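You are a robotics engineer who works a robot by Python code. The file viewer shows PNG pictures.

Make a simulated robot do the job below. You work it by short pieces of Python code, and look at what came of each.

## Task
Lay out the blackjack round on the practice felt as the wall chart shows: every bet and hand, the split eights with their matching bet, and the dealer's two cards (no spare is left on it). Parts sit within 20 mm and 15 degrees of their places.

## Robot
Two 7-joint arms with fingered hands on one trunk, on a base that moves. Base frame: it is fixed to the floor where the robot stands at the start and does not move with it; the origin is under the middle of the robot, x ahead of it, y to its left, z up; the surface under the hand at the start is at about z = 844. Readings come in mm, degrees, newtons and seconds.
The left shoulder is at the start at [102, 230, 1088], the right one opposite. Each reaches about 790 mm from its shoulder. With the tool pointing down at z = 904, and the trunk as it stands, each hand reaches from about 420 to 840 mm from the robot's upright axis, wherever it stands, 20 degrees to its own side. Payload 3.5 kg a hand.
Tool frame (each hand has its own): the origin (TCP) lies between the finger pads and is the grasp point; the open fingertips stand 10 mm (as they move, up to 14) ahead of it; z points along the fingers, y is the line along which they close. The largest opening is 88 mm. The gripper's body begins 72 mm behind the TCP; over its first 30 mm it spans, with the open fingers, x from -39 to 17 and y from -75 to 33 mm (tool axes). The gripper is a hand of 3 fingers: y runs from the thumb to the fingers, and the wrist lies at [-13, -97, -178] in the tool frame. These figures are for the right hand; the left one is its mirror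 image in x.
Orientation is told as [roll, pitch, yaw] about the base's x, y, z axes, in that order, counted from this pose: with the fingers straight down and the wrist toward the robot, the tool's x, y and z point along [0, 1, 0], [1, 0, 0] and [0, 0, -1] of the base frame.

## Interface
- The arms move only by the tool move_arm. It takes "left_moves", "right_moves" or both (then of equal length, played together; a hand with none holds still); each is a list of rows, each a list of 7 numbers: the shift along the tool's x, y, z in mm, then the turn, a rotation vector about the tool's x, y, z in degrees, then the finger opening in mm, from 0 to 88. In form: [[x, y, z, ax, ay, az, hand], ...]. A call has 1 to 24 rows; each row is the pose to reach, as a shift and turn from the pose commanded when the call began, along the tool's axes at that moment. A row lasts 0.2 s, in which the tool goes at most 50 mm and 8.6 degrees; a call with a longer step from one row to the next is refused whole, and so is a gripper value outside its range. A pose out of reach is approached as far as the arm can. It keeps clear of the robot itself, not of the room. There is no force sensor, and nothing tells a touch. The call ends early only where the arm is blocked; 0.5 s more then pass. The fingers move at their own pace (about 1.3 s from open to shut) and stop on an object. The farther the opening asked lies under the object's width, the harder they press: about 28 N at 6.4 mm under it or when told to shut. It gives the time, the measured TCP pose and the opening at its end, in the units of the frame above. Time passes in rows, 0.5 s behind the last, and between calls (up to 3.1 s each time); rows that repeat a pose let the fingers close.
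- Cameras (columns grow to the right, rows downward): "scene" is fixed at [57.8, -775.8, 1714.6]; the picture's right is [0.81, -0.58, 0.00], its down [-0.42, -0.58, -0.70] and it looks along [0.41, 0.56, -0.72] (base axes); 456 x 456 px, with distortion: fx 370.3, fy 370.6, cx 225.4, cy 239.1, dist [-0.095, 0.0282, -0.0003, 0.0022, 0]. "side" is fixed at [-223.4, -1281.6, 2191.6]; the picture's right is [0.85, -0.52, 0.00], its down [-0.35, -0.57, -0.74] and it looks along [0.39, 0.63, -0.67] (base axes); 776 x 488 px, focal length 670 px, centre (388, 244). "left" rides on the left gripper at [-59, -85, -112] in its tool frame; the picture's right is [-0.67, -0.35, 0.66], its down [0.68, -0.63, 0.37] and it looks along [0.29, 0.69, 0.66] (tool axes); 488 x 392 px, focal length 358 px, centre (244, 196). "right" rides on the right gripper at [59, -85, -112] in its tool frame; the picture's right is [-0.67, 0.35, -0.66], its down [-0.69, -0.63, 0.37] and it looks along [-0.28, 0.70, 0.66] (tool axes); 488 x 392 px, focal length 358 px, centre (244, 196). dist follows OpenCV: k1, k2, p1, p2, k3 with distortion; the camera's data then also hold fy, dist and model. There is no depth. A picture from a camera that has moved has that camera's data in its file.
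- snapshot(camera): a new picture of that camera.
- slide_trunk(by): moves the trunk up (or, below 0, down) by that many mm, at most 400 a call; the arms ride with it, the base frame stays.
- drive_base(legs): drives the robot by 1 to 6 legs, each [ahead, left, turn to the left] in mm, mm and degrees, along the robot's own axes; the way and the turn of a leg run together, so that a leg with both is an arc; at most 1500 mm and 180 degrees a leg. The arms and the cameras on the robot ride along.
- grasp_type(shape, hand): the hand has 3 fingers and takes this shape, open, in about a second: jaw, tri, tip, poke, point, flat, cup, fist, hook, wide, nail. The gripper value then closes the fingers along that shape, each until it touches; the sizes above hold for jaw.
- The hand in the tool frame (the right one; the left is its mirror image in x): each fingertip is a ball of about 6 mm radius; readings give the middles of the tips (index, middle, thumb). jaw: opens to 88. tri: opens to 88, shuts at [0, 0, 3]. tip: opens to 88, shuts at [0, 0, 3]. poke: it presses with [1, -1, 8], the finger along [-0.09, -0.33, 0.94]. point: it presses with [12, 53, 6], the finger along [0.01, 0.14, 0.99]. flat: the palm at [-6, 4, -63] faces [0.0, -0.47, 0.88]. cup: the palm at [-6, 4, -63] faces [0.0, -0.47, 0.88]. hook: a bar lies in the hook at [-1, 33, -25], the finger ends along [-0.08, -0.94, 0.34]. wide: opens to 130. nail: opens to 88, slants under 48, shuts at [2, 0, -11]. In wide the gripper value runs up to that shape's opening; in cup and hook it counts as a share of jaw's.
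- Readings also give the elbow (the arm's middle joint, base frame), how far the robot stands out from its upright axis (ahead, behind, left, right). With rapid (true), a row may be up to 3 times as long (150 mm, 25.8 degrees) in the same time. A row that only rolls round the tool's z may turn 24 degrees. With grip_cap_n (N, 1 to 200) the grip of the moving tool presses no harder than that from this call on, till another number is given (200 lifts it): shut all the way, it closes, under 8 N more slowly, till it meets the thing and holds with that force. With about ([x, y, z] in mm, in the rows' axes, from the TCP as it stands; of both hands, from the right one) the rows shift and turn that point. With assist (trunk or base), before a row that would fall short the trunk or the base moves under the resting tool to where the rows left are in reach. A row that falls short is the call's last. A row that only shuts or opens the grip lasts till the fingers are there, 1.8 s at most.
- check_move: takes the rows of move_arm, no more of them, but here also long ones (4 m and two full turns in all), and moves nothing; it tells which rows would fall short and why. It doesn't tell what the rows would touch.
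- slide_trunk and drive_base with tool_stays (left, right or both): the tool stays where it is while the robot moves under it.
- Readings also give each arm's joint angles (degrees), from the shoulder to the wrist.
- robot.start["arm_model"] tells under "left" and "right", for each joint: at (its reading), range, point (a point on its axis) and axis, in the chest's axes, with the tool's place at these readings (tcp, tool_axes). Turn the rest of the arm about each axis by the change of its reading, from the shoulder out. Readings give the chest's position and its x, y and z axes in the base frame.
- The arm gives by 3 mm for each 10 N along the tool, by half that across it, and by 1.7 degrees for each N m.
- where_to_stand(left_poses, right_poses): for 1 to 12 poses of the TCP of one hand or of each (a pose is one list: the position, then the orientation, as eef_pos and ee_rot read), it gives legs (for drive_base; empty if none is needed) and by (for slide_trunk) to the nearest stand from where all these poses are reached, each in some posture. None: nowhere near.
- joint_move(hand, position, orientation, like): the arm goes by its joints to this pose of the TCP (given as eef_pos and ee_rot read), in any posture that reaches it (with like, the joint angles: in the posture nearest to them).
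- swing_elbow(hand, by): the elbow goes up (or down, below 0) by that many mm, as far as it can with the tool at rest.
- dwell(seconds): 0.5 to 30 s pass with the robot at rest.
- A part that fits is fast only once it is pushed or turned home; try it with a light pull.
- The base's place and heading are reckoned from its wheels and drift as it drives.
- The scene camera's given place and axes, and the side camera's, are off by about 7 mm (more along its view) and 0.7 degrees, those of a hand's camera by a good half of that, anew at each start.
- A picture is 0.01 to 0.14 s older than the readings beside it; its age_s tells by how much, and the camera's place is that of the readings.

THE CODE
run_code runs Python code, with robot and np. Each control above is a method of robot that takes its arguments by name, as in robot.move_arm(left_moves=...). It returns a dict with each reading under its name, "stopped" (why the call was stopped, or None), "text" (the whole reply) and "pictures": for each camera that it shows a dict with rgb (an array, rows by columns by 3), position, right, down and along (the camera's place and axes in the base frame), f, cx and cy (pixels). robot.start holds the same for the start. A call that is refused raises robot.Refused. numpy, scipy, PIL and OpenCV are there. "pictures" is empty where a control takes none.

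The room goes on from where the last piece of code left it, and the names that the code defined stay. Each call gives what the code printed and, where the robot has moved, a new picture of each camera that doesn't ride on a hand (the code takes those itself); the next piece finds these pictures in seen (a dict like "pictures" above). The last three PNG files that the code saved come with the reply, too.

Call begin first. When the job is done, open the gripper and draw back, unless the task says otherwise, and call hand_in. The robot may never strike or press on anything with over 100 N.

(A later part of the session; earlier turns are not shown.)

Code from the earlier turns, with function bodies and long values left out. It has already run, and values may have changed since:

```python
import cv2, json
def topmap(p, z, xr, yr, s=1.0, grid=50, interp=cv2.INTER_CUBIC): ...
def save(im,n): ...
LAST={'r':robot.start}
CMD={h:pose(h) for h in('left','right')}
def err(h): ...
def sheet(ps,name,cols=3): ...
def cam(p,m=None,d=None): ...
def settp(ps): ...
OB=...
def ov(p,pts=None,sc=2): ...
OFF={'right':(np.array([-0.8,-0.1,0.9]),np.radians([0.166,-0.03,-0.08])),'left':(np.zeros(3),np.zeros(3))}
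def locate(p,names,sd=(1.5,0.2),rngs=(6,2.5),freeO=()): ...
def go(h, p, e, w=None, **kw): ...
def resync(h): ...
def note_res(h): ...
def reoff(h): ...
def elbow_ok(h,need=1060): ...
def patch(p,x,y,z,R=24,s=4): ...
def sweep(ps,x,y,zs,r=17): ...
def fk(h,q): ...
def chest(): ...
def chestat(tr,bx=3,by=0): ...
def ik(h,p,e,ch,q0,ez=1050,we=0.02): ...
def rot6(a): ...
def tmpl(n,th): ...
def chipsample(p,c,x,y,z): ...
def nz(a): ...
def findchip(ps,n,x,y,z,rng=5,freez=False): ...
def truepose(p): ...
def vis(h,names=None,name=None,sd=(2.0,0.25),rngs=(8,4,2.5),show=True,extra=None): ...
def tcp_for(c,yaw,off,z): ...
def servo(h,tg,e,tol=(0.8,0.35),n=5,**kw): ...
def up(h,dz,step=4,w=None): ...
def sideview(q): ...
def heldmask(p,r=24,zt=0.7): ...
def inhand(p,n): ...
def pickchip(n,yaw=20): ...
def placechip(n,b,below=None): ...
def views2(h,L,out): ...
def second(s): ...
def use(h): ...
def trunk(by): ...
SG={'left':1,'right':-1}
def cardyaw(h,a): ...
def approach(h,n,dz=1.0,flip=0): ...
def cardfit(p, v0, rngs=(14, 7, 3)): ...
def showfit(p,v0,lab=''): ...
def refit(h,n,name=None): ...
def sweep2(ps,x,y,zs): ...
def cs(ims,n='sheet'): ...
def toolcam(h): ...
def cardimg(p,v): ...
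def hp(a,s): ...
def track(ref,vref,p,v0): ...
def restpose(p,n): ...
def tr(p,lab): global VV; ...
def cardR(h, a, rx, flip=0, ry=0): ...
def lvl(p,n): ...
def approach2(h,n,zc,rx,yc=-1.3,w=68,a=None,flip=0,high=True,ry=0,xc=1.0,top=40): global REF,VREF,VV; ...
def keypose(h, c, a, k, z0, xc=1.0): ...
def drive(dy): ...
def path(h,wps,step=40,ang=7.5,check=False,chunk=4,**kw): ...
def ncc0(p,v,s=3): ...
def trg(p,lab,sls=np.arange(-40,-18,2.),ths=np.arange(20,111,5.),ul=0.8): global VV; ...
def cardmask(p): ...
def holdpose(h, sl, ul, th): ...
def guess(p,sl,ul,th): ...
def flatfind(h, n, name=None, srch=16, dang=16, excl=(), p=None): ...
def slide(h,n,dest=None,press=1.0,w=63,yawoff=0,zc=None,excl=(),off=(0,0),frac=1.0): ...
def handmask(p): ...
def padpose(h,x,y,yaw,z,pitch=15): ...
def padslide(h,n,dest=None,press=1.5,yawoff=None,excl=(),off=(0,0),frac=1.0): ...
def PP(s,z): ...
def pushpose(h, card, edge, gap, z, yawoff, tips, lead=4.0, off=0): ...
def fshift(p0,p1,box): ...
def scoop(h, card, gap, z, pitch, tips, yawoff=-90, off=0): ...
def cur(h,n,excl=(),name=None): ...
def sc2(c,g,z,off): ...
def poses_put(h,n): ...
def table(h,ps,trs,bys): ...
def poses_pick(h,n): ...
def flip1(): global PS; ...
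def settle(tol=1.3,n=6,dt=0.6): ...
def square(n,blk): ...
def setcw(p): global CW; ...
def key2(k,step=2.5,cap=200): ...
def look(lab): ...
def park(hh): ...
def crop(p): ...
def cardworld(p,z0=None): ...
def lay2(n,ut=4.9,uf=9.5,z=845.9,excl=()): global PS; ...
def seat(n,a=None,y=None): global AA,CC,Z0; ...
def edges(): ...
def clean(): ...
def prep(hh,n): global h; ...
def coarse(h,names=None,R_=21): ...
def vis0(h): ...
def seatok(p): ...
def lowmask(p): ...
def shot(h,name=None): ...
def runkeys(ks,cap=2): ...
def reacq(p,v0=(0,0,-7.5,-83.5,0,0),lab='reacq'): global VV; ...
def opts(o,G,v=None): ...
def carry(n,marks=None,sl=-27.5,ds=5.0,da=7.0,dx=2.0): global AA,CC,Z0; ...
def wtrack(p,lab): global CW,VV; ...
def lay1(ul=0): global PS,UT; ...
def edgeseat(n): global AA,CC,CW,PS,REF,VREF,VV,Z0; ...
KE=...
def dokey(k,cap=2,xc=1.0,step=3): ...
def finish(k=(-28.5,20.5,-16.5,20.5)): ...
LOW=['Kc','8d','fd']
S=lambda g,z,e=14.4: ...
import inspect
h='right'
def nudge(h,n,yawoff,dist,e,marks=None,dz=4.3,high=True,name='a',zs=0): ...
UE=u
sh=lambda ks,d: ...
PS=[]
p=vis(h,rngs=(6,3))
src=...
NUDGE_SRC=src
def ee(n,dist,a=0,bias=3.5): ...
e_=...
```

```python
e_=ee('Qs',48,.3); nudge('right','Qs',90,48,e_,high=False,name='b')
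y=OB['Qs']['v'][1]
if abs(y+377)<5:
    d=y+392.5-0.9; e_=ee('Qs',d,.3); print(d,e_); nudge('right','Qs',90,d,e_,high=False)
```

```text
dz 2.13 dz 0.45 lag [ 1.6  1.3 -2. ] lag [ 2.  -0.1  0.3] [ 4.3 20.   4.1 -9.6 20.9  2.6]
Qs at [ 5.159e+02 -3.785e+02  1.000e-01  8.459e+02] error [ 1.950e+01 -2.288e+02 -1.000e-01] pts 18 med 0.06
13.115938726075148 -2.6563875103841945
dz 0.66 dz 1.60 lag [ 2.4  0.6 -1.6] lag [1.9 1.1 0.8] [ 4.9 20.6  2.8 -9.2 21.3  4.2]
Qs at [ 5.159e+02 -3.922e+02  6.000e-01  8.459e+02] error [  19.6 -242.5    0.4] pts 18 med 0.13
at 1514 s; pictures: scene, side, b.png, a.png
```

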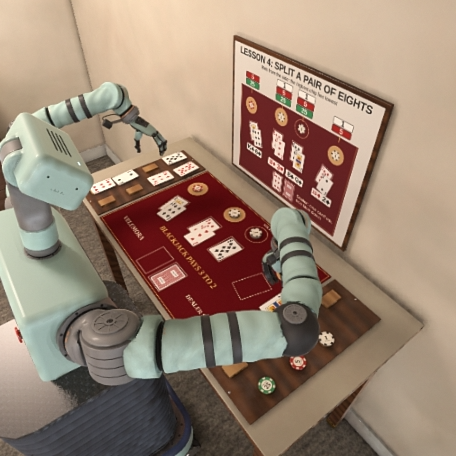

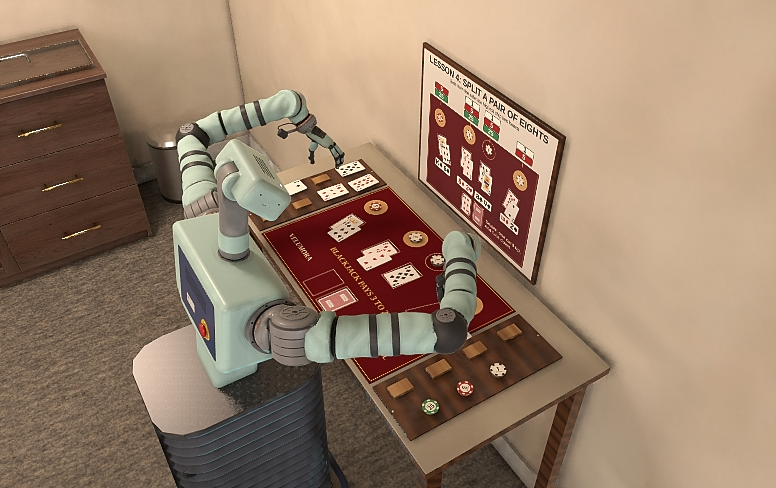

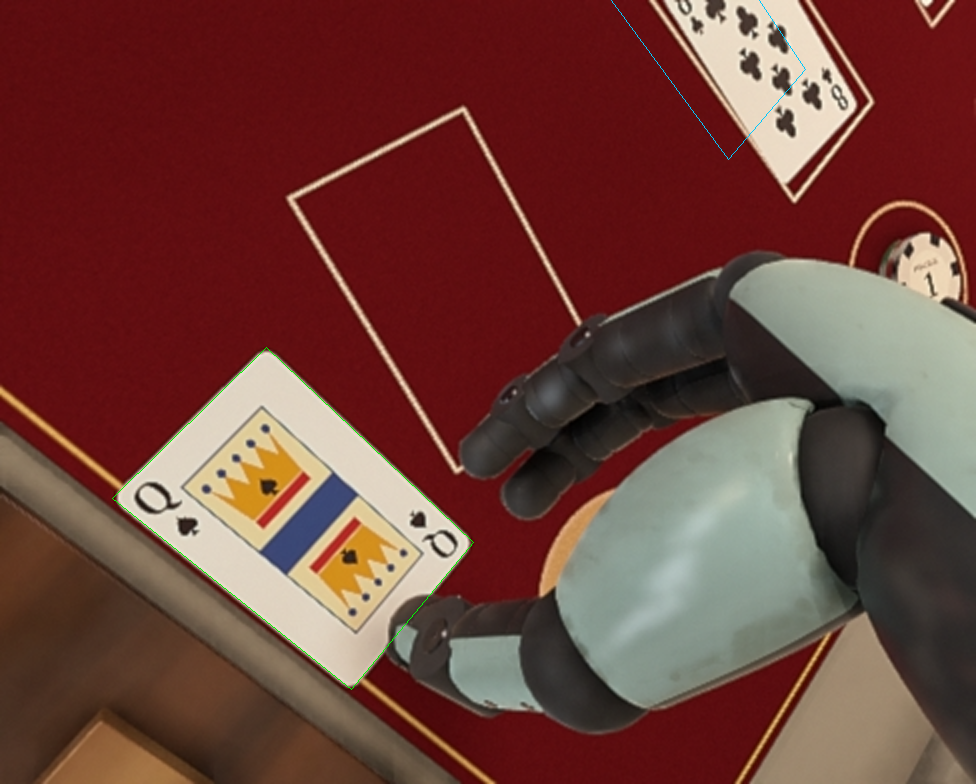

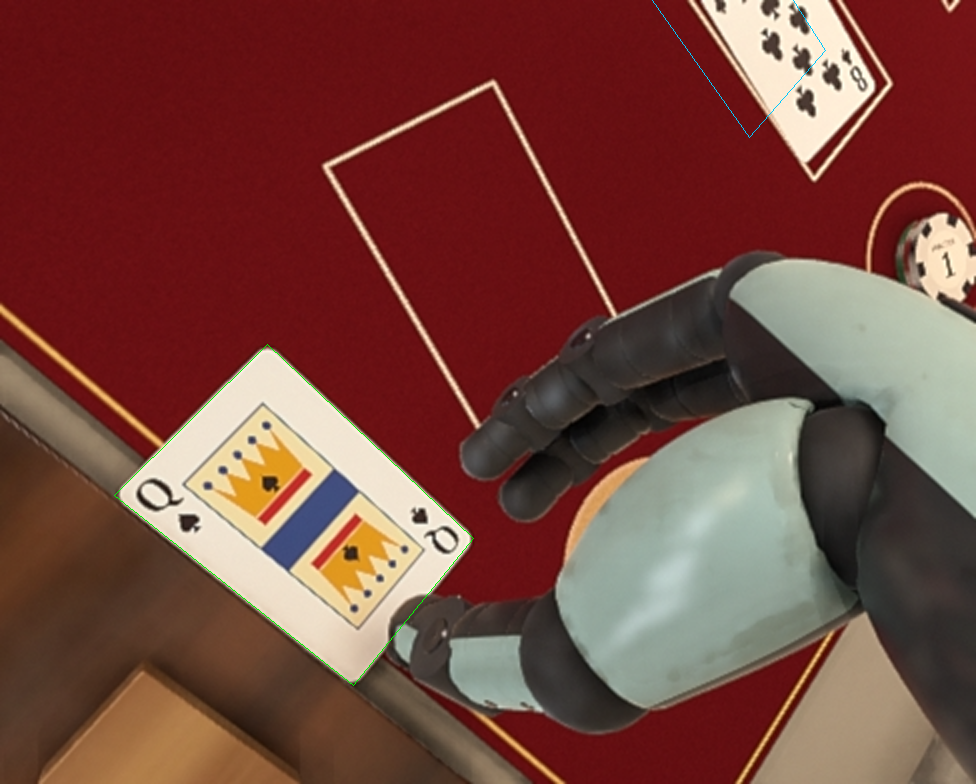

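```python
def edgetip(n):
    global UE
    edgeseat(n); print('lag',err(h)[0],LAST['r']['right_elbow'])
    for u in(8.5,7.5,6.6,5.8,5.0,4.3,3.7):
        key2((-23,u,39,9) if u>5.5 else (-22.6,u,39.4,9),step=1); look(str(u)); UE=u
        if edges()[1]>13.5: break
    sheet([crop(q) for q in PS],'sheet',4); print(UE,edges())
edgetip('Qs')
```

```text
vis [ 515.43 -384.07  878.13] [5.000e-02 9.000e-02 9.075e+01] read [ 523.8 -376.4  876.8] n 29 med 0.06 sd [0.14 0.16 0.44] w 49.1
vis [ 513.94 -383.48  861.67] [-5.000e-02  1.500e-01  9.076e+01] read [ 523.5 -376.2  860.2] n 31 med 0.07 sd [0.1  0.21 0.41] w 49.1
vis [ 514.76 -383.84  859.16] [-5.000e-02  1.000e-01  9.078e+01] read [ 524.  -376.6  857.1] n 30 med 0.08 sd [0.1  0.22 0.42] w 49.1
[-1.06 -8.32 13.28 -0.1   0.05  0.14] [-1.04 -8.37 13.22 -0.03  0.22  0.06]
lag [ 1.8 -1.3 -2.1] [299.2, -628.8, 1075.5]
8.5 ncc 1.0 w 49.1 / 50.0  low [-29.1   0.8] high [28.1  0.4] tilt -0.4 along 0.5 yaw 0.9 th [-23.7   8.7] f [38.7  7.7] [38.6  8.5]
7.5 ncc 1.0 w 49.1 / 50.0  low [-29.    0.6] high [28.2  0.3] tilt -0.3 along 0.1 yaw 0.9 th [-23.7   7.7] f [38.7  7.7] [38.6  8.5]
6.6 ncc 1.0 w 49.1 / 50.0  low [-28.3  -0.3] high [28.9  2.9] tilt 3.2 along -0.1 yaw 0.9 th [-23.7   6.8] f [38.7  7.7] [38.6  8.5]
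5.8 ncc 0.99 w 49.1 / 50.0  low [-28.6  -1.4] high [27.8  8.3] tilt 9.8 along 0.1 yaw 0.9 th [-23.7   6. ] f [38.7  7.7] [38.6  8.5]
5.0 ncc 0.99 w 49.1 / 50.0  low [-27.8  -2.6] high [27.5 12.2] tilt 15.0 along 0.6 yaw 0.8 th [-23.2   5.2] f [39.1  7.7] [39.   8.5]
5.0 (np.float64(-2.6024757661155036), np.float64(14.971710333598722))
at 1522 s; pictures: scene, side, sheet.png
```

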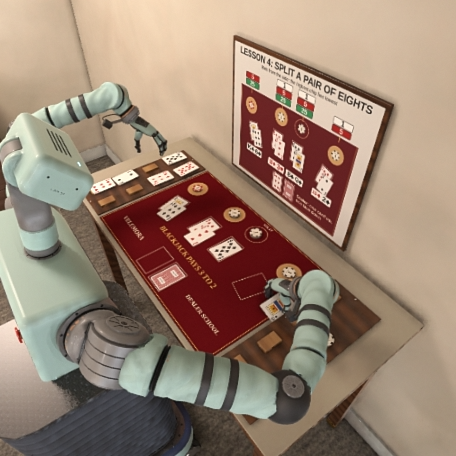

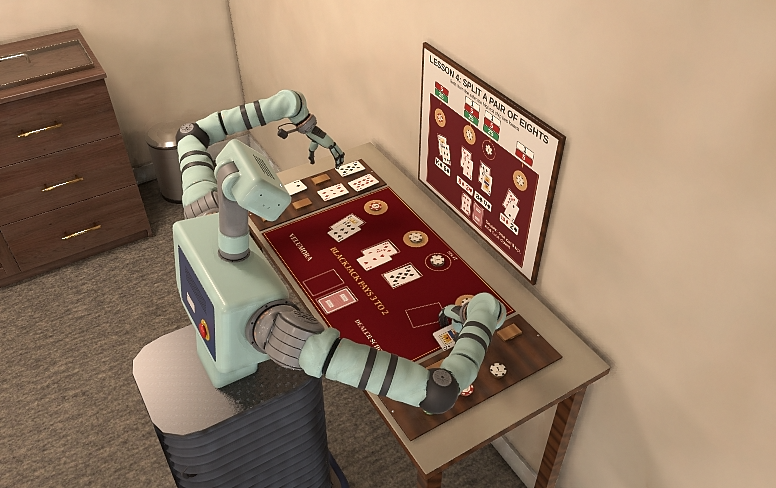

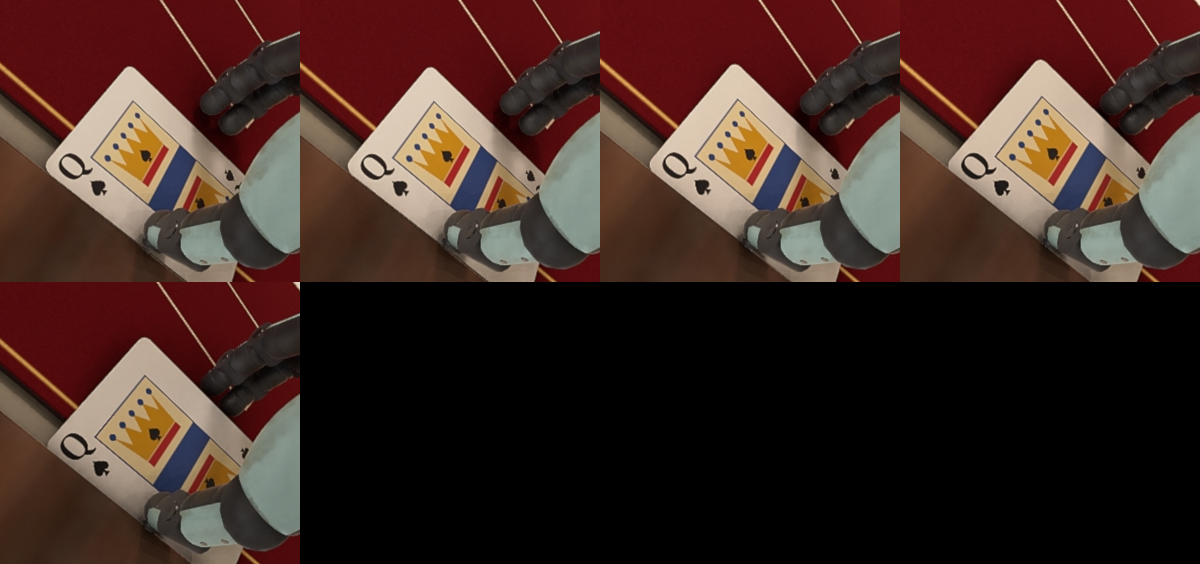

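```python
PS=[]
ok=runkeys([(k[0],k[1]+.3,k[2],k[3]+.1) for k in KE[:6]]); print(ok)
if ok: ok=runkeys(sh(KE[6:],.4)) and finish((-29.5,17.4,-17.5,17.4)); print(ok)
sheet([crop(q) for q in PS],'sheet',5)
```

```text
lag [ 1.4 -0.8 -0.5] (-22.6, 4.6, 36, 8.6) ncc 0.98 w 46.4 / 46.7  low [-27.9  -3.9] high [25.9 15.4] tilt 19.7 along -0.4 yaw 0.7 th [-22.1   5.3] f [37.5  7.2] [37.3  8.2]
lag [ 2.5 -1.5 -0.8] (-22.6, 4.6, 32.6, 8.6) ncc 0.98 w 43.1 / 43.3  low [-27.2  -3.6] high [26.7 15.6] tilt 19.6 along -0.1 yaw 0.8 th [-23.7   5.3] f [33.1  7.5] [33.1  7.6]
lag [ 2.1 -1.4 -1.5] (-22.6, 4.7, 29.3, 8.6) ncc 0.98 w 39.6 / 40.0  low [-27.2  -3.5] high [26.1 17.1] tilt 21.1 along -0.3 yaw 0.5 th [-22.7   5.8] f [29.9  7.5] [30.   6.6]
lag [ 1.6 -0.8 -2.1] (-25, 8.3, 26.9, 9.1) ncc 0.95 w 39.0 / 40.0  low [-29.1  -3.3] high [24.4 17.1] tilt 20.9 along -0.2 yaw 0.5 th [-25.3   9.3] f [26.7  8.1] [27.6  7.1]
lag [ 1.7 -0.7 -1.3] (-29.5, 9.700000000000001, 22.9, 12.6) ncc 0.94 w 39.4 / 40.0  low [-29.3  -3.7] high [20.9 23.7] tilt 28.6 along -0.1 yaw 0.4 th [-29.5  10.7] f [22.4 11.6] [23.4 10.6]
lag [ 2.8 -1.7 -0.5] (-32, 9.700000000000001, 17.3, 15.1) ncc 0.92 w 39.4 / 40.0  low [-28.7  -3.8] high [16.3 31.4] tilt 38.0 along 0.6 yaw 0.3 th [-33.5  10.5] f [18.3 14.2] [19.3 13.3]
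True
lag [ 3.7 -2.  -0.8] (-32, 9.8, 12.5, 15.9) ncc 0.9 w 32.4 / 32.9  low [-29.   -4.2] high [11.3 36.4] tilt 45.3 along 0.9 yaw 0.4 th [-32.4  11. ] f [13.3 14.3] [12.5 15.6]
lag [ 3.  -0.6 -1.9] (-31.5, 10.1, 6.5, 17.4) ncc 0.87 w 26.8 / 26.7  low [-28.   -4.6] high [ 4.7 42.4] tilt 55.2 along 0.6 yaw -0.2 th [-32.4  10.3] f [ 5.6 17.3] [ 6.5 16.7]
lag [ 3.  -0.2 -1.1] (-31, 11.4, 1, 18.4) ncc 0.7 w 22.0 / 20.8  low [-25.   -5.1] high [-20.   51.8] tilt 84.3 along 3.2 yaw -18.8 th [-32.4  11.3] f [ 3.3 17.3] [ 1.9 18.1]
   re [  2.1  -5.9  -7.2 -72.4 -18.8  10.1] 0.7
   re [  2.2  -5.9  -7.3 -72.5 -18.8  10.1] 0.7
   re [  2.2  -5.9  -7.3 -72.4 -18.8  10.1] 0.7
  low [-25.   -5.1] high [-20.1  51.8] tilt 84.3 along 3.2 yaw -18.8 th [-32.4  11.3] f [ 3.3 17.3] [ 1.9 18.1]
lag [ 4.3 -0.2 -1.6] (-31, 13.4, -5, 18.4) ncc 0.67 w 15.3 / 14.5  low [-27.5  -3.3] high [-24.4  53.8] tilt 86.1 along 2.9 yaw -18.9 th [-31.3  13.6] f [-6.3 18.5] [-3.8 17.2]
   re [  1.9  -6.4  -8.1 -75.6 -18.2  11. ] 0.67
   re [  1.9  -6.4  -8.1 -75.6 -18.2  11. ] 0.67
   re [  1.9  -6.4  -8.1 -75.6 -18.2  11. ] 0.67
lag [ 2.6 -0.2 -1.9] (-30.5, 15.4, -11, 18.4) ncc 0.64 w 8.2 / 7.7  low [-30.1  -1.3] high [-28.8  55.9] tilt 87.3 along 2.6 yaw -19.5 th [-30.8  16. ] f [-10.4  18.1] [-11.4  17.1]
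   re [ -0.7   1.   -6.9 -78.3  -8.3   3.7] 0.64
   re [  1.6  -7.6  -9.2 -79.7 -18.4  12.1] 0.64
   re [  1.5  -7.4  -9.1 -79.5 -18.2  11.9] 0.64
reacq [ -0.7  -0.8  -5.9 -83.5  -1.    4.1] 0.96
True
at 1534 s; pictures: scene, side, sheet.png
```

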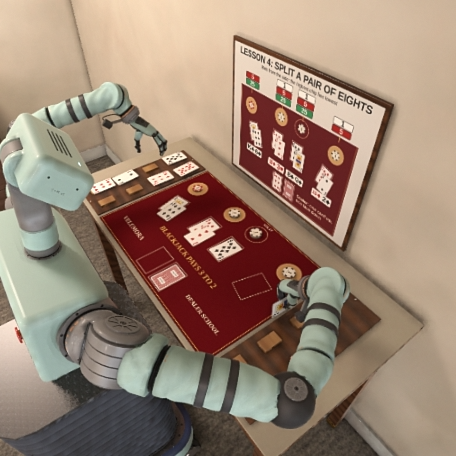

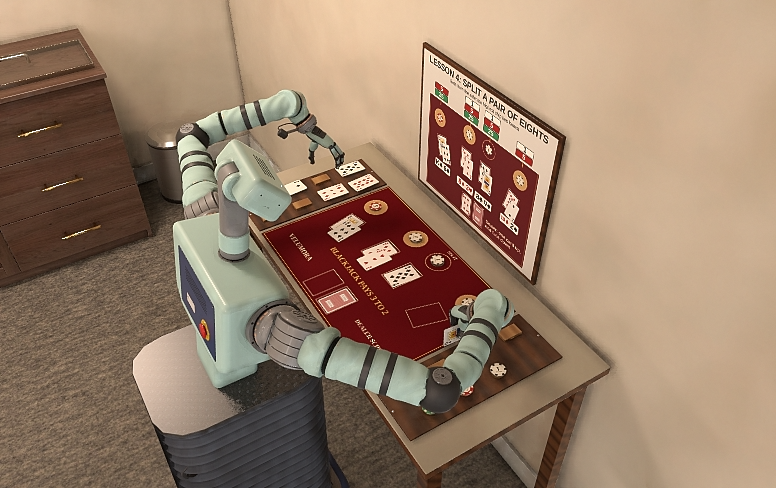

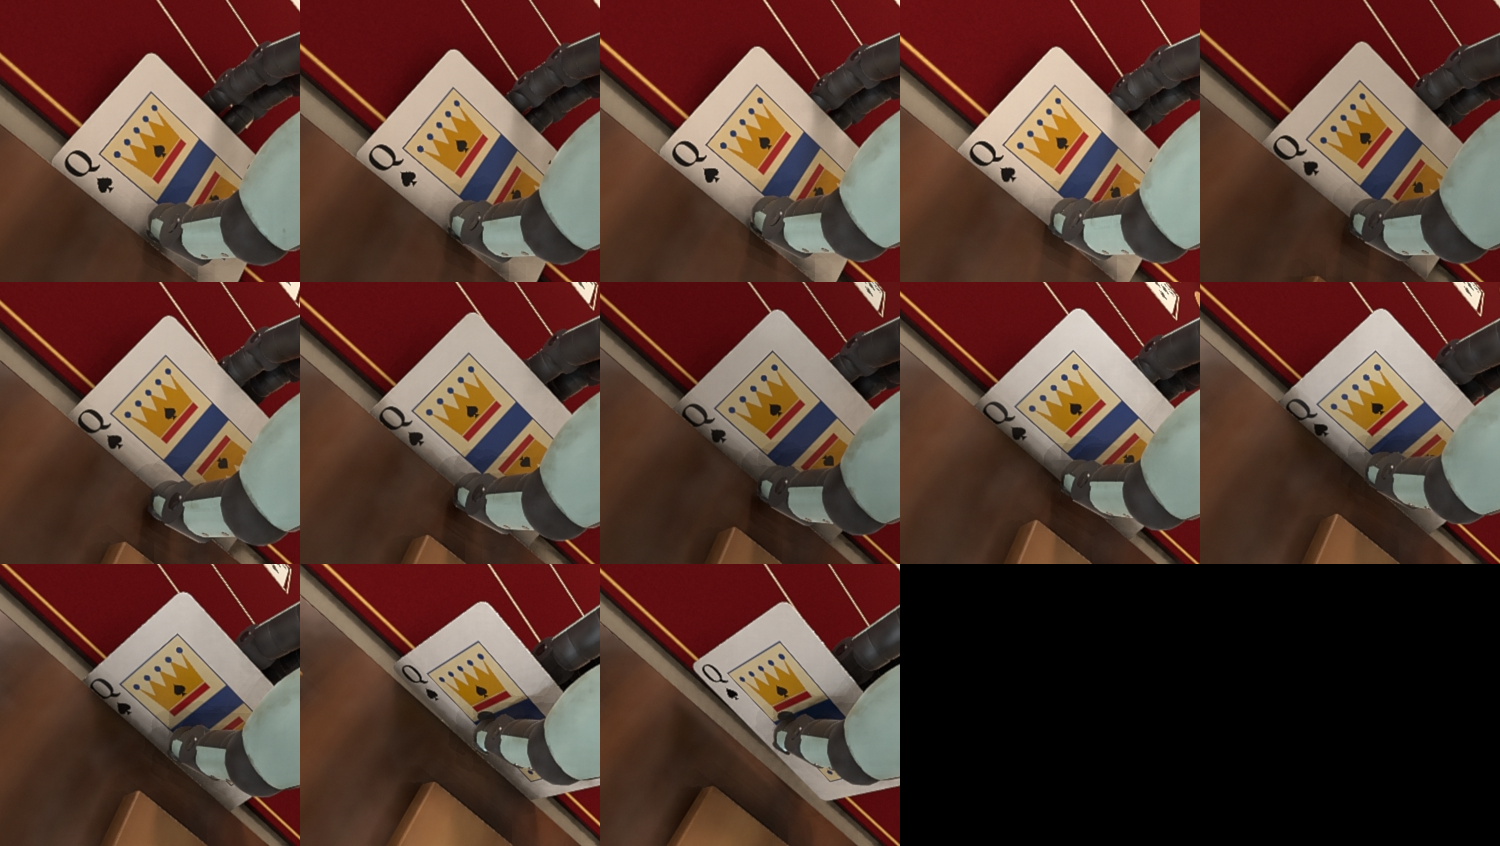

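```python
up(h,70,20)
p=carry('Qs',ds=6,da=7,dx=1.5)
```

```text
coarse 3474 -0.5 [-6.  -7.5  3. ] vis [ 499.09 -163.87  948.39] [-1.16  5.33 86.5 ] read [ 503.9 -156.4  945.4] n 32 med 0.16 sd [0.48 0.42 0.81] w 0.1
over v [ -0.65  -0.57  -5.35 -83.71  -1.59   4.2 ] ncc 0.766 finger edge y,z [  2.5 -33.8] thumb edge [-3.7 23.1] w 0.1 tips [[3.5, 3.9], [3.1, 4.6], [-6.3, 2.9]]
vis [ 494.57 -164.57  873.14] [-1.11  5.79 86.99] read [ 497.3 -158.   871.8] n 11 med 0.07 sd [0.52 1.26 1.2 ] w 0.1
low v [  5.83  33.78   2.59 -86.04  26.82 -24.9 ] ncc 0.492 finger edge y,z [ 34.5 -26. ] thumb edge [33.  31.2] w 0.1 tips [[4.1, 4.2], [3.1, 4.6], [-5.0, 1.4]]
  low [ 8.1 -6.8] high [15.3 49.9] tilt 82.7 along 8.7 yaw 29.9 th [-26.4  26.7] f [-17.8  23. ] [-17.9  22.9]
[374.6, -497.4, 1087.3]
at 1542 s; pictures: scene, side, a.png
```

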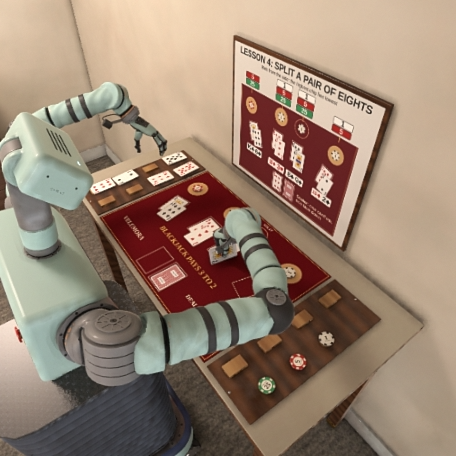

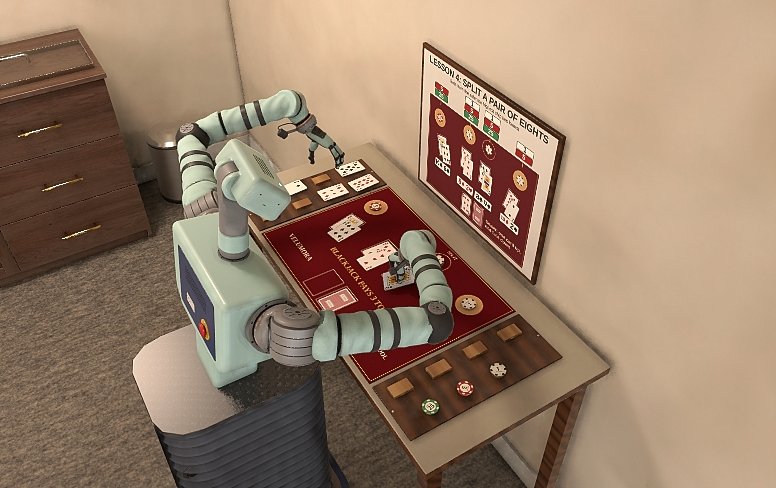

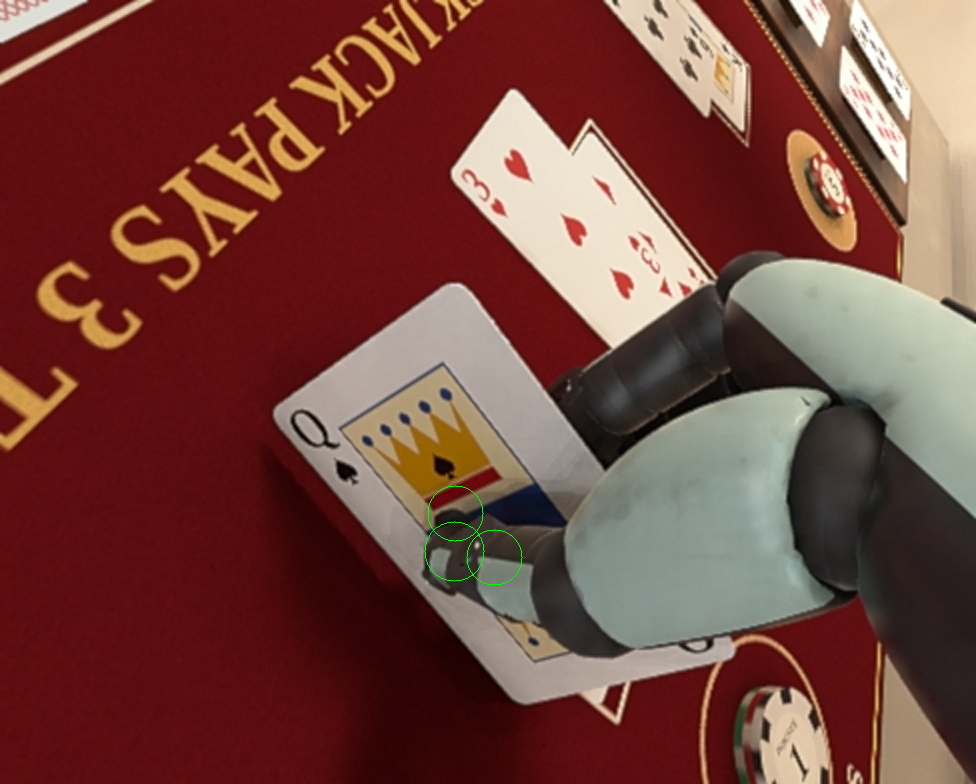

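```python
p=shot(h); reacq(p,(-0.7,-0.8,-5.9,-83.5,-1,4.1))
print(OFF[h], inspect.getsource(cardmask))
p=vis(h,extra=cardmask,name='a',rngs=(6,4,2.5),sd=(3,.3)); cardworld(p)
im=p['rgb'].copy(); im[p['mask']>0]//=2; save(im,'b')
```

```text
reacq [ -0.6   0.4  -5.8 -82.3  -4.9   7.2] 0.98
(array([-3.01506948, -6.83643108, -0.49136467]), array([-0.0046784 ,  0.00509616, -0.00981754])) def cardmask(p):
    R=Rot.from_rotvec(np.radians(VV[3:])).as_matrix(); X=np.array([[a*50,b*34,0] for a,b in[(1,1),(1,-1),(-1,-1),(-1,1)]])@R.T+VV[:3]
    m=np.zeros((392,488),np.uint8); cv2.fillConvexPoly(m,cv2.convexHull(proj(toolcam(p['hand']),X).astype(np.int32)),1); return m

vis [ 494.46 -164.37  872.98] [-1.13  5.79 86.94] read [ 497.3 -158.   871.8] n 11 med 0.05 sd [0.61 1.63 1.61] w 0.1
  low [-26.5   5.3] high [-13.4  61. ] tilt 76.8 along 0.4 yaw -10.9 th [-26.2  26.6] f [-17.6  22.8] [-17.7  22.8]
at 1542 s; pictures: a.png, b.png
```

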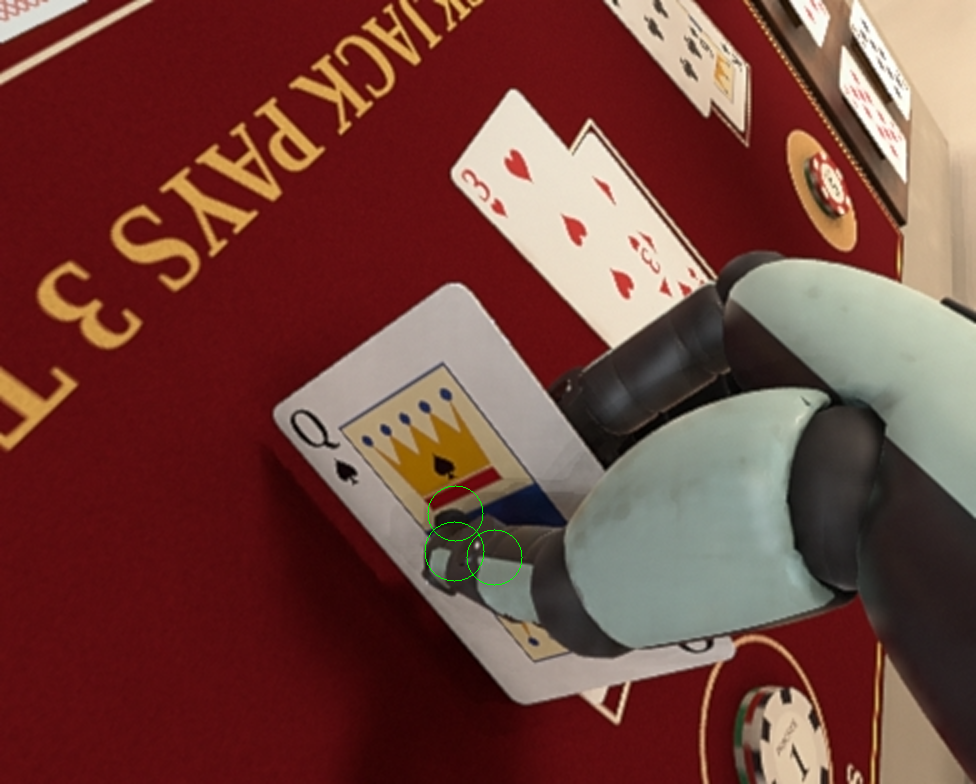

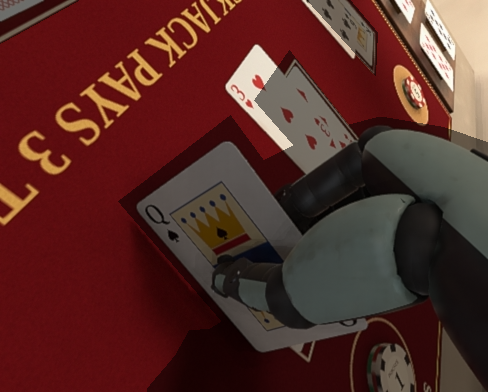

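```python
lay1()
```

```text
loose ncc 0.98 w 3.5 / 4  low [-32.7   0.8] high [-5.  50.7] tilt 60.8 along 0.4 yaw -0.6 th [-28.6  21.2] f [-13.7  17.5] [-11.8  17.5]
(-32, 15, -12.8, 15.5) ncc 0.98 w 6.1 / 7.2  low [-33.9  -0.3] high [-6.3 49.6] tilt 60.8 along 0.0 yaw 0.7 th [-31.7  15.1] f [-13.   14.3] [-13.   13.8]
(-32.5, 11, -11, 13) ncc 0.98 w 6.1 / 7.2  low [-28.8   0.4] high [-8.4 53.7] tilt 68.9 along 0.2 yaw 1.6 th [-31.   11.2] f [-12.3  11.7] [-12.2  11.2]
UT 6.532185074692563
-7 ncc 0.87 w 12.2 / 13.6  low [-27.9  -0.6] high [-7.4 52.6] tilt 68.7 along 0.5 yaw 3.1 th [-32.5   7.3] f [-6.2  9.4] [-6.5  9.7]
-1 ncc 0.92 w 19.6 / 19.5  low [-29.2  -0.8] high [-0.4 48.3] tilt 59.2 along 0.9 yaw 2.9 th [-33.2   7.2] f [-0.6  9.9] [-0.1  9.9]
5 ncc 0.98 w 25.4 / 25.2  low [-30.5  -0.7] high [ 6.5 42.4] tilt 48.8 along 1.4 yaw 3.4 th [-34.1   6.5] f [4.8 8.7] [6.1 9.6]
11 ncc 0.98 w 33.7 / 31.2  low [-32.7  -0.7] high [11.7 34.4] tilt 37.9 along 1.6 yaw 3.2 th [-35.2   6.6] f [11.7 10.8] [12.3 10.7]
lag [ 1.9 -0.3 -0.2] elbow [363.1, -514.8, 1054.3]
at 1549 s; pictures: scene, side, sheet.png
```

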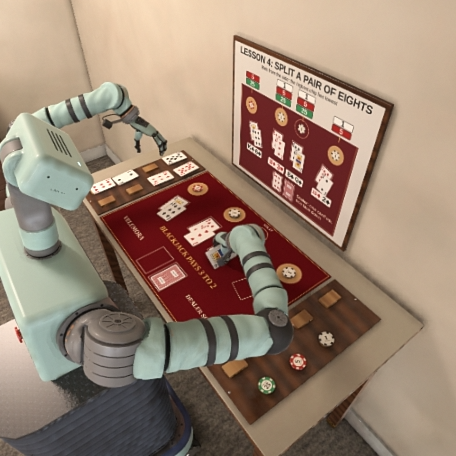

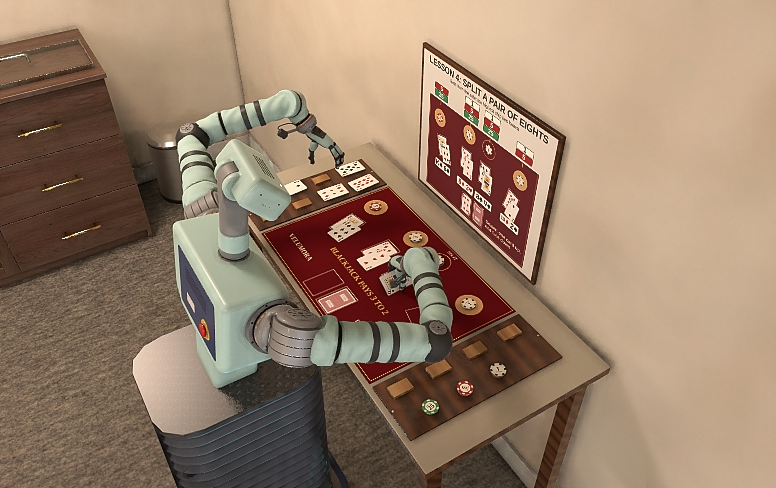

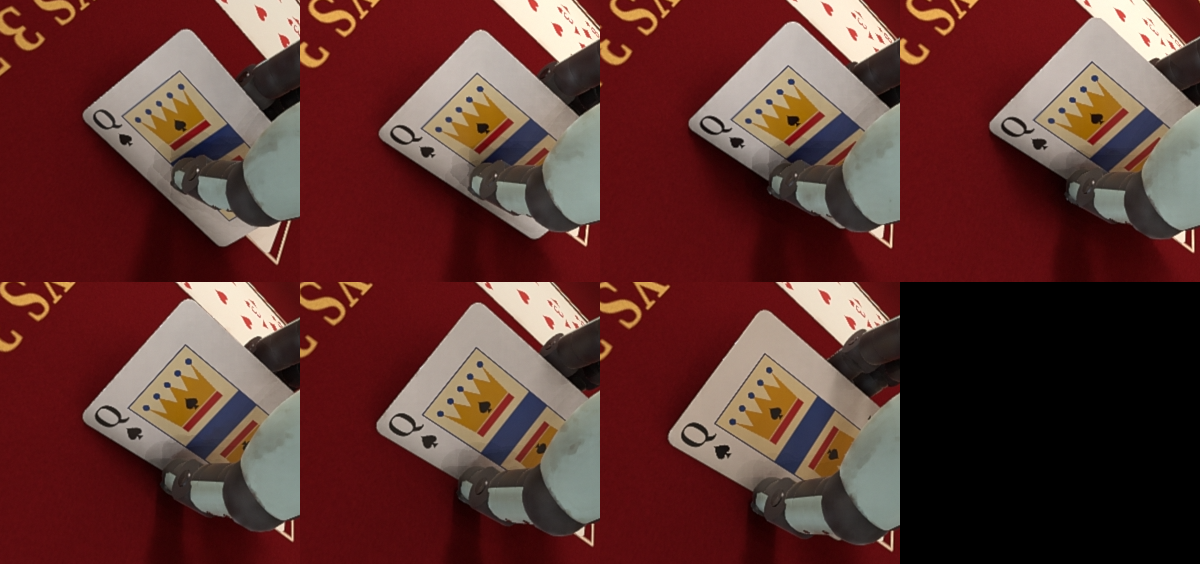

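```python
lay2('Qs',ut=UT+.2,uf=UT+4,z=846.4)
```

```text
17 ncc 0.98 w 38.3 / 37.1  low [-33.9  -0.7] high [16.4 25.2] tilt 26.9 along 2.3 yaw 2.6 th [-33.2   7.1] f [17.1 10. ] [17.3 10.1]
23 ncc 0.97 w 42.8 / 43.1  low [-33.7  -0.8] high [19.7 17.6] tilt 18.7 along 2.7 yaw 2.7 th [-32.4   5.6] f [23.2  9.7] [23.   9.1]
29 ncc 0.71 w 49.8 / 49.1  low [-35.3  -1.1] high [21.4 -0.8] tilt 0.3 along 1.3 yaw 0.9 th [-33.5   5.8] f [29.5 10.7] [28.6  9.7]
   re [ 0.3 -6.4 11.8  3.3  0.6 -7.7] 0.71
   re [ 0.3 -6.4 11.8  3.3  0.6 -7.7] 0.71
   re [ 0.3 -6.4 11.8  3.3  0.6 -7.7] 0.71
  low [-35.3  -1.1] high [21.4 -0.8] tilt 0.3 along 1.3 yaw 0.9 th [-33.5   5.8] f [29.5 10.7] [28.6  9.7]
35 ncc 0.7 w 56.0 / 55.1  low [-34.9  -0.7] high [21.8 -0.7] tilt 0.0 along 1.3 yaw 0.8 th [-32.8   5.7] f [34.5 10.1] [35.2 10.7]
   re [ 0.3 -8.9 11.5  3.2  0.6 -7.6] 0.7
   re [ 0.3 -8.9 11.5  3.2  0.6 -7.6] 0.7
   re [ 0.3 -8.9 11.5  3.2  0.6 -7.6] 0.7
  low [-34.9  -0.7] high [21.8 -0.7] tilt 0.0 along 1.3 yaw 0.8 th [-32.8   5.7] f [34.5 10.1] [35.2 10.7]
40 ncc 0.7 w 60.1 / 60.1  low [-34.5  -0.9] high [22.2 -1. ] tilt -0.1 along 1.1 yaw 0.9 th [-34.3   6.6] f [39.8  9.9] [40.7 10.5]
   re [  0.1 -11.   11.6   3.1   0.6  -7.7] 0.7
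   re [  0.1 -11.   11.6   3.1   0.6  -7.7] 0.7
   re [  0.1 -11.   11.6   3.1   0.5  -7.7] 0.7
  low [-34.5  -0.9] high [22.2 -1. ] tilt -0.1 along 1.1 yaw 0.9 th [-34.3   6.6] f [39.8  9.9] [40.7 10.5]
tracker [ 496.  -149.6    0.9  846.4]
Qs at [ 4.956e+02 -1.519e+02  8.000e-01  8.464e+02] error [-0.8 -2.3  0.6] pts 11 med 0.06
at 1556 s; pictures: scene, side, a.png, sheet.png
```

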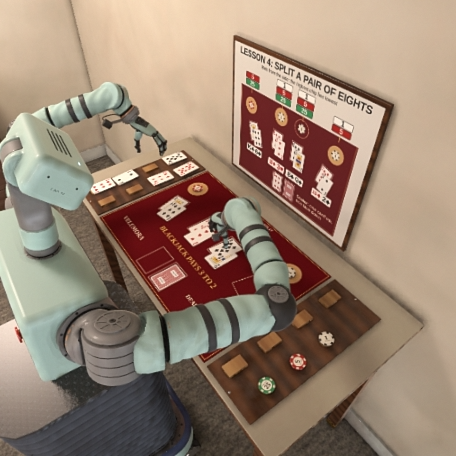

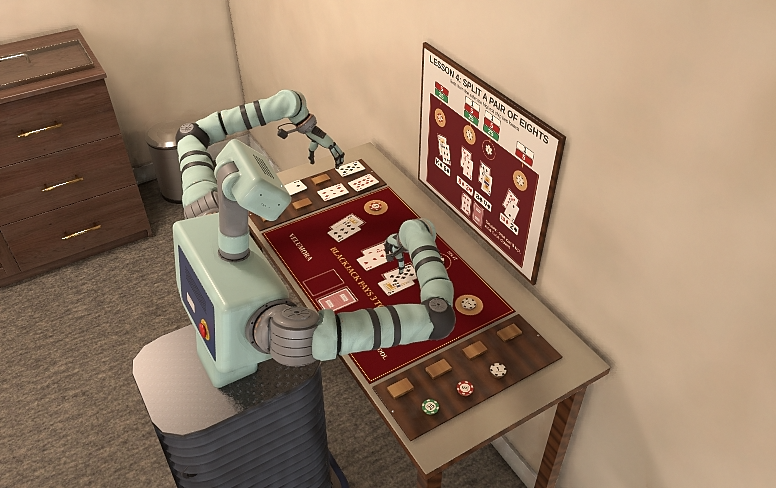

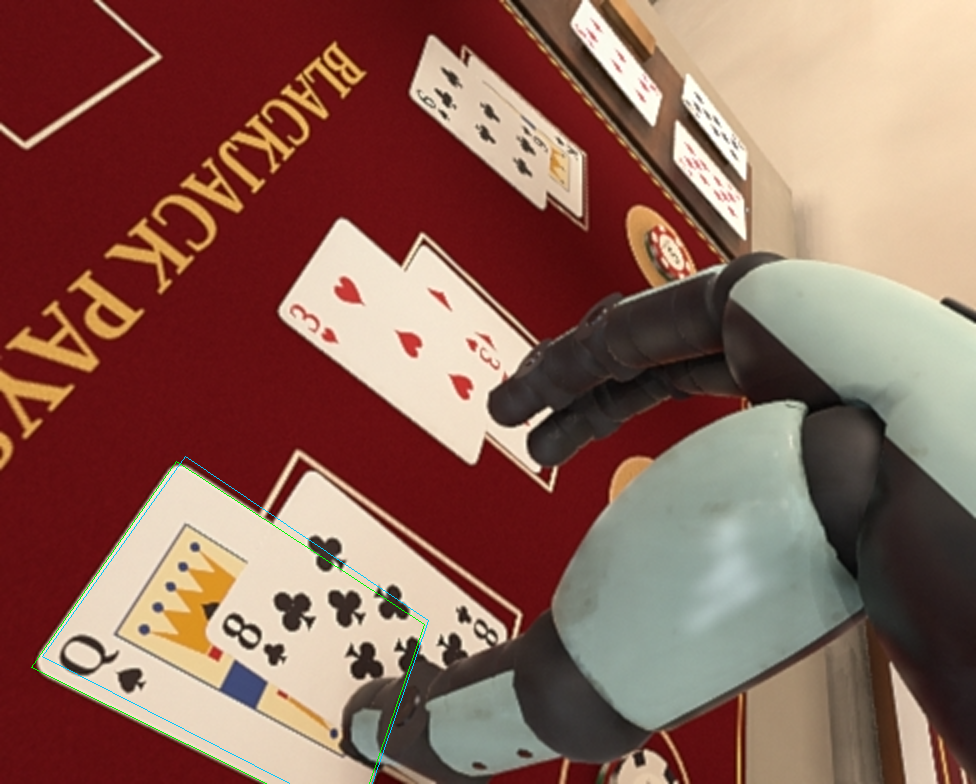

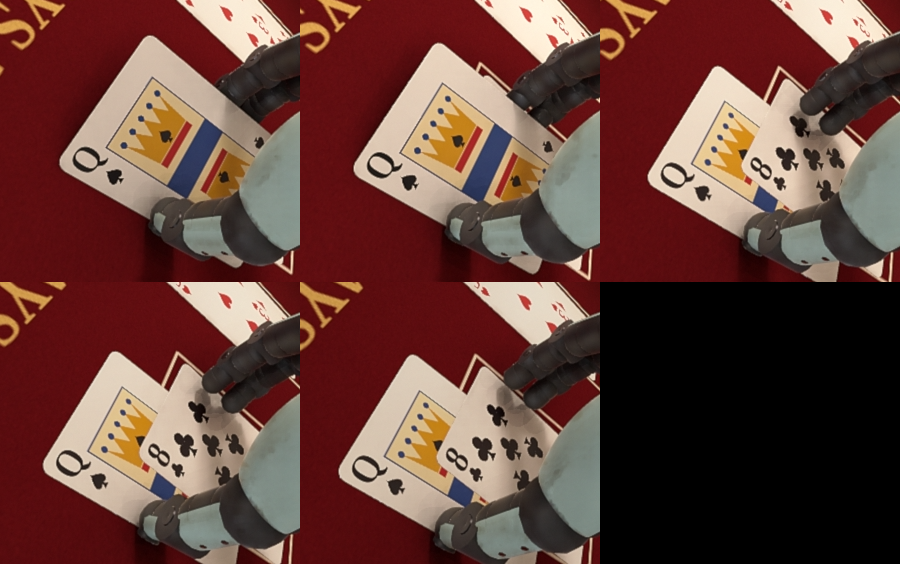

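```python
up(h,25,20)
go(h,[590,-190,950],[0,30,90],30,step=25,grip_cap_n=200); elbow_ok(h,1075)
p=vis(h,rngs=(8,4,2.5)); P9=p
im=topmap(cam(p)|{'rgb':p['rgb']},846,(430,610),(-220,0),4,20); save(im,'a'); save(cv2.resize(p['rgb'],None,fx=2,fy=2,interpolation=cv2.INTER_CUBIC),'b')
```

```text
vis [ 589.43 -189.37  946.86] [-0.17 29.99 89.86] read [ 596.  -180.8  946.9] n 27 med 0.16 sd [0.36 0.27 0.27] w 30.5
at 1559 s; pictures: scene, side, a.png, b.png
```

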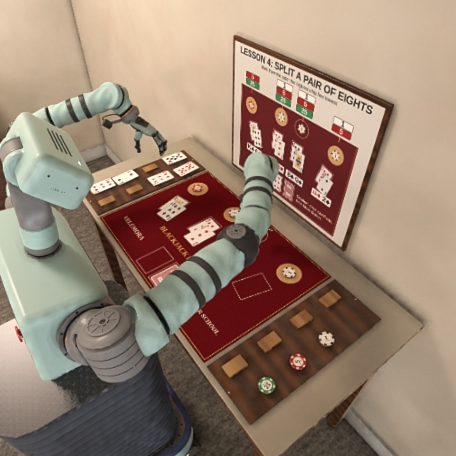

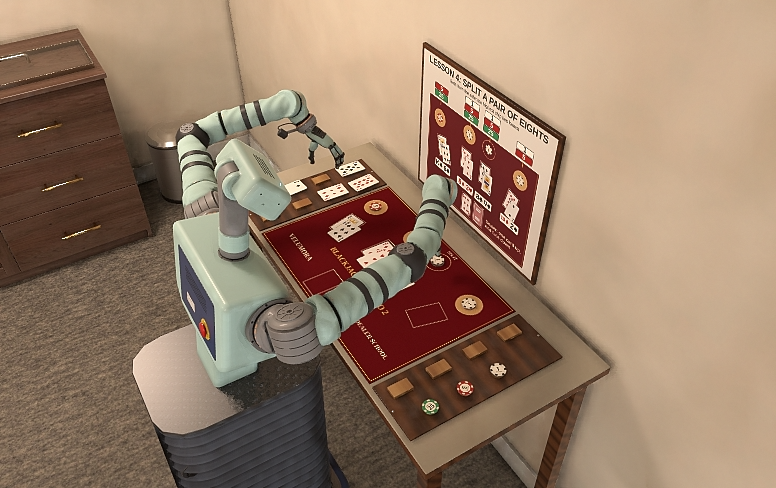

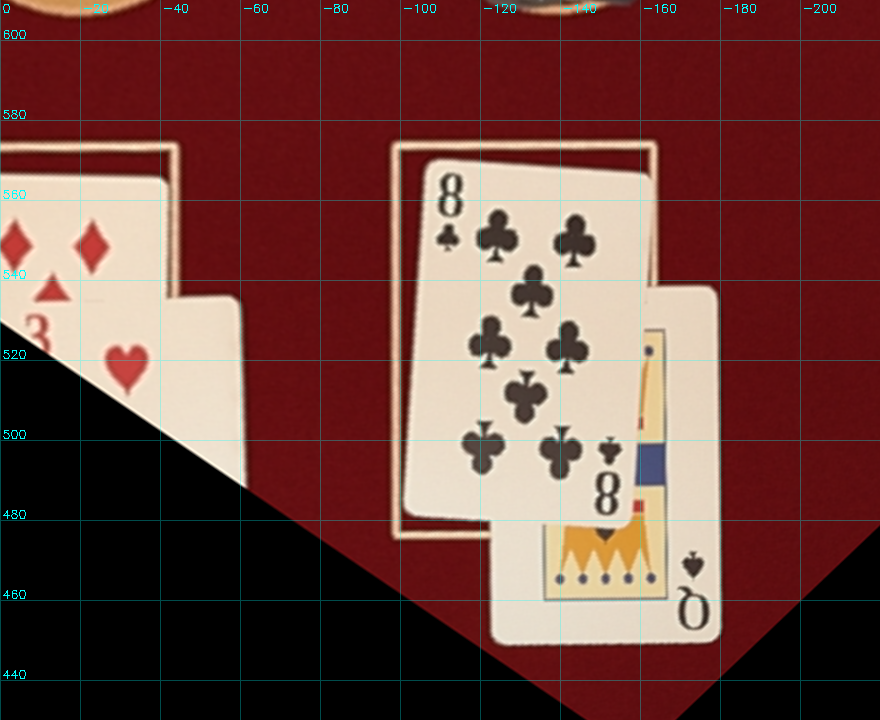

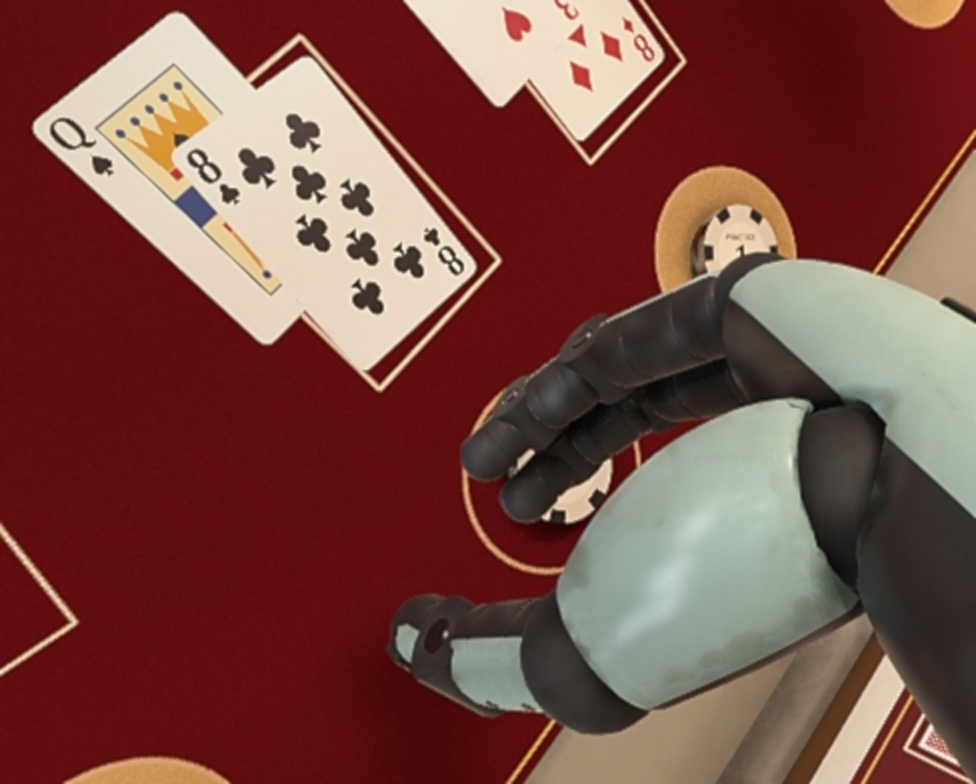

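```python
LOW.remove('8c')
OB['8c']['v']=np.array([524,-132,-3.7,846.4]); OB['Qs']['v']=np.array([494,-151.3,.4,845.9])
nudge('right','8c',90,19,4,high=True,name='b')
def top(xr,yr,name='a',s=4,at=None):
    if at is not None:
        if CMD[h][0][2]<935: up(h,945-CMD[h][0][2],25)
        go(h,[at[0],at[1],950],[0,30,90*-SG[h]],step=25); elbow_ok(h,1075)
    p=vis(h,rngs=(8,4,2.5)); save(topmap(cam(p)|{'rgb':p['rgb']},846,xr,yr,s,20),name); return p
p=top((430,610),(-240,-40),at=(580,-190))
```

```text
dz 0.24 dz 0.06 dz 0.62 lag [ 2.   0.4 -0.7] lag [-0.2  1.4 -0.3] [ 5.2 20.7  4.4 -9.4 20.6  2.3]
8c at [ 5.131e+02 -1.524e+02  5.000e-01  8.464e+02] error [-11.9 -21.5   0.3] pts 11 med 0.19
vis [ 578.8  -190.31  949.02] [-2.000e-02  3.015e+01  8.967e+01] read [ 584.3 -181.7  949.1] n 23 med 0.15 sd [0.39 0.33 0.37] w 30.6
at 1573 s; pictures: scene, side, b.png, a.png
```

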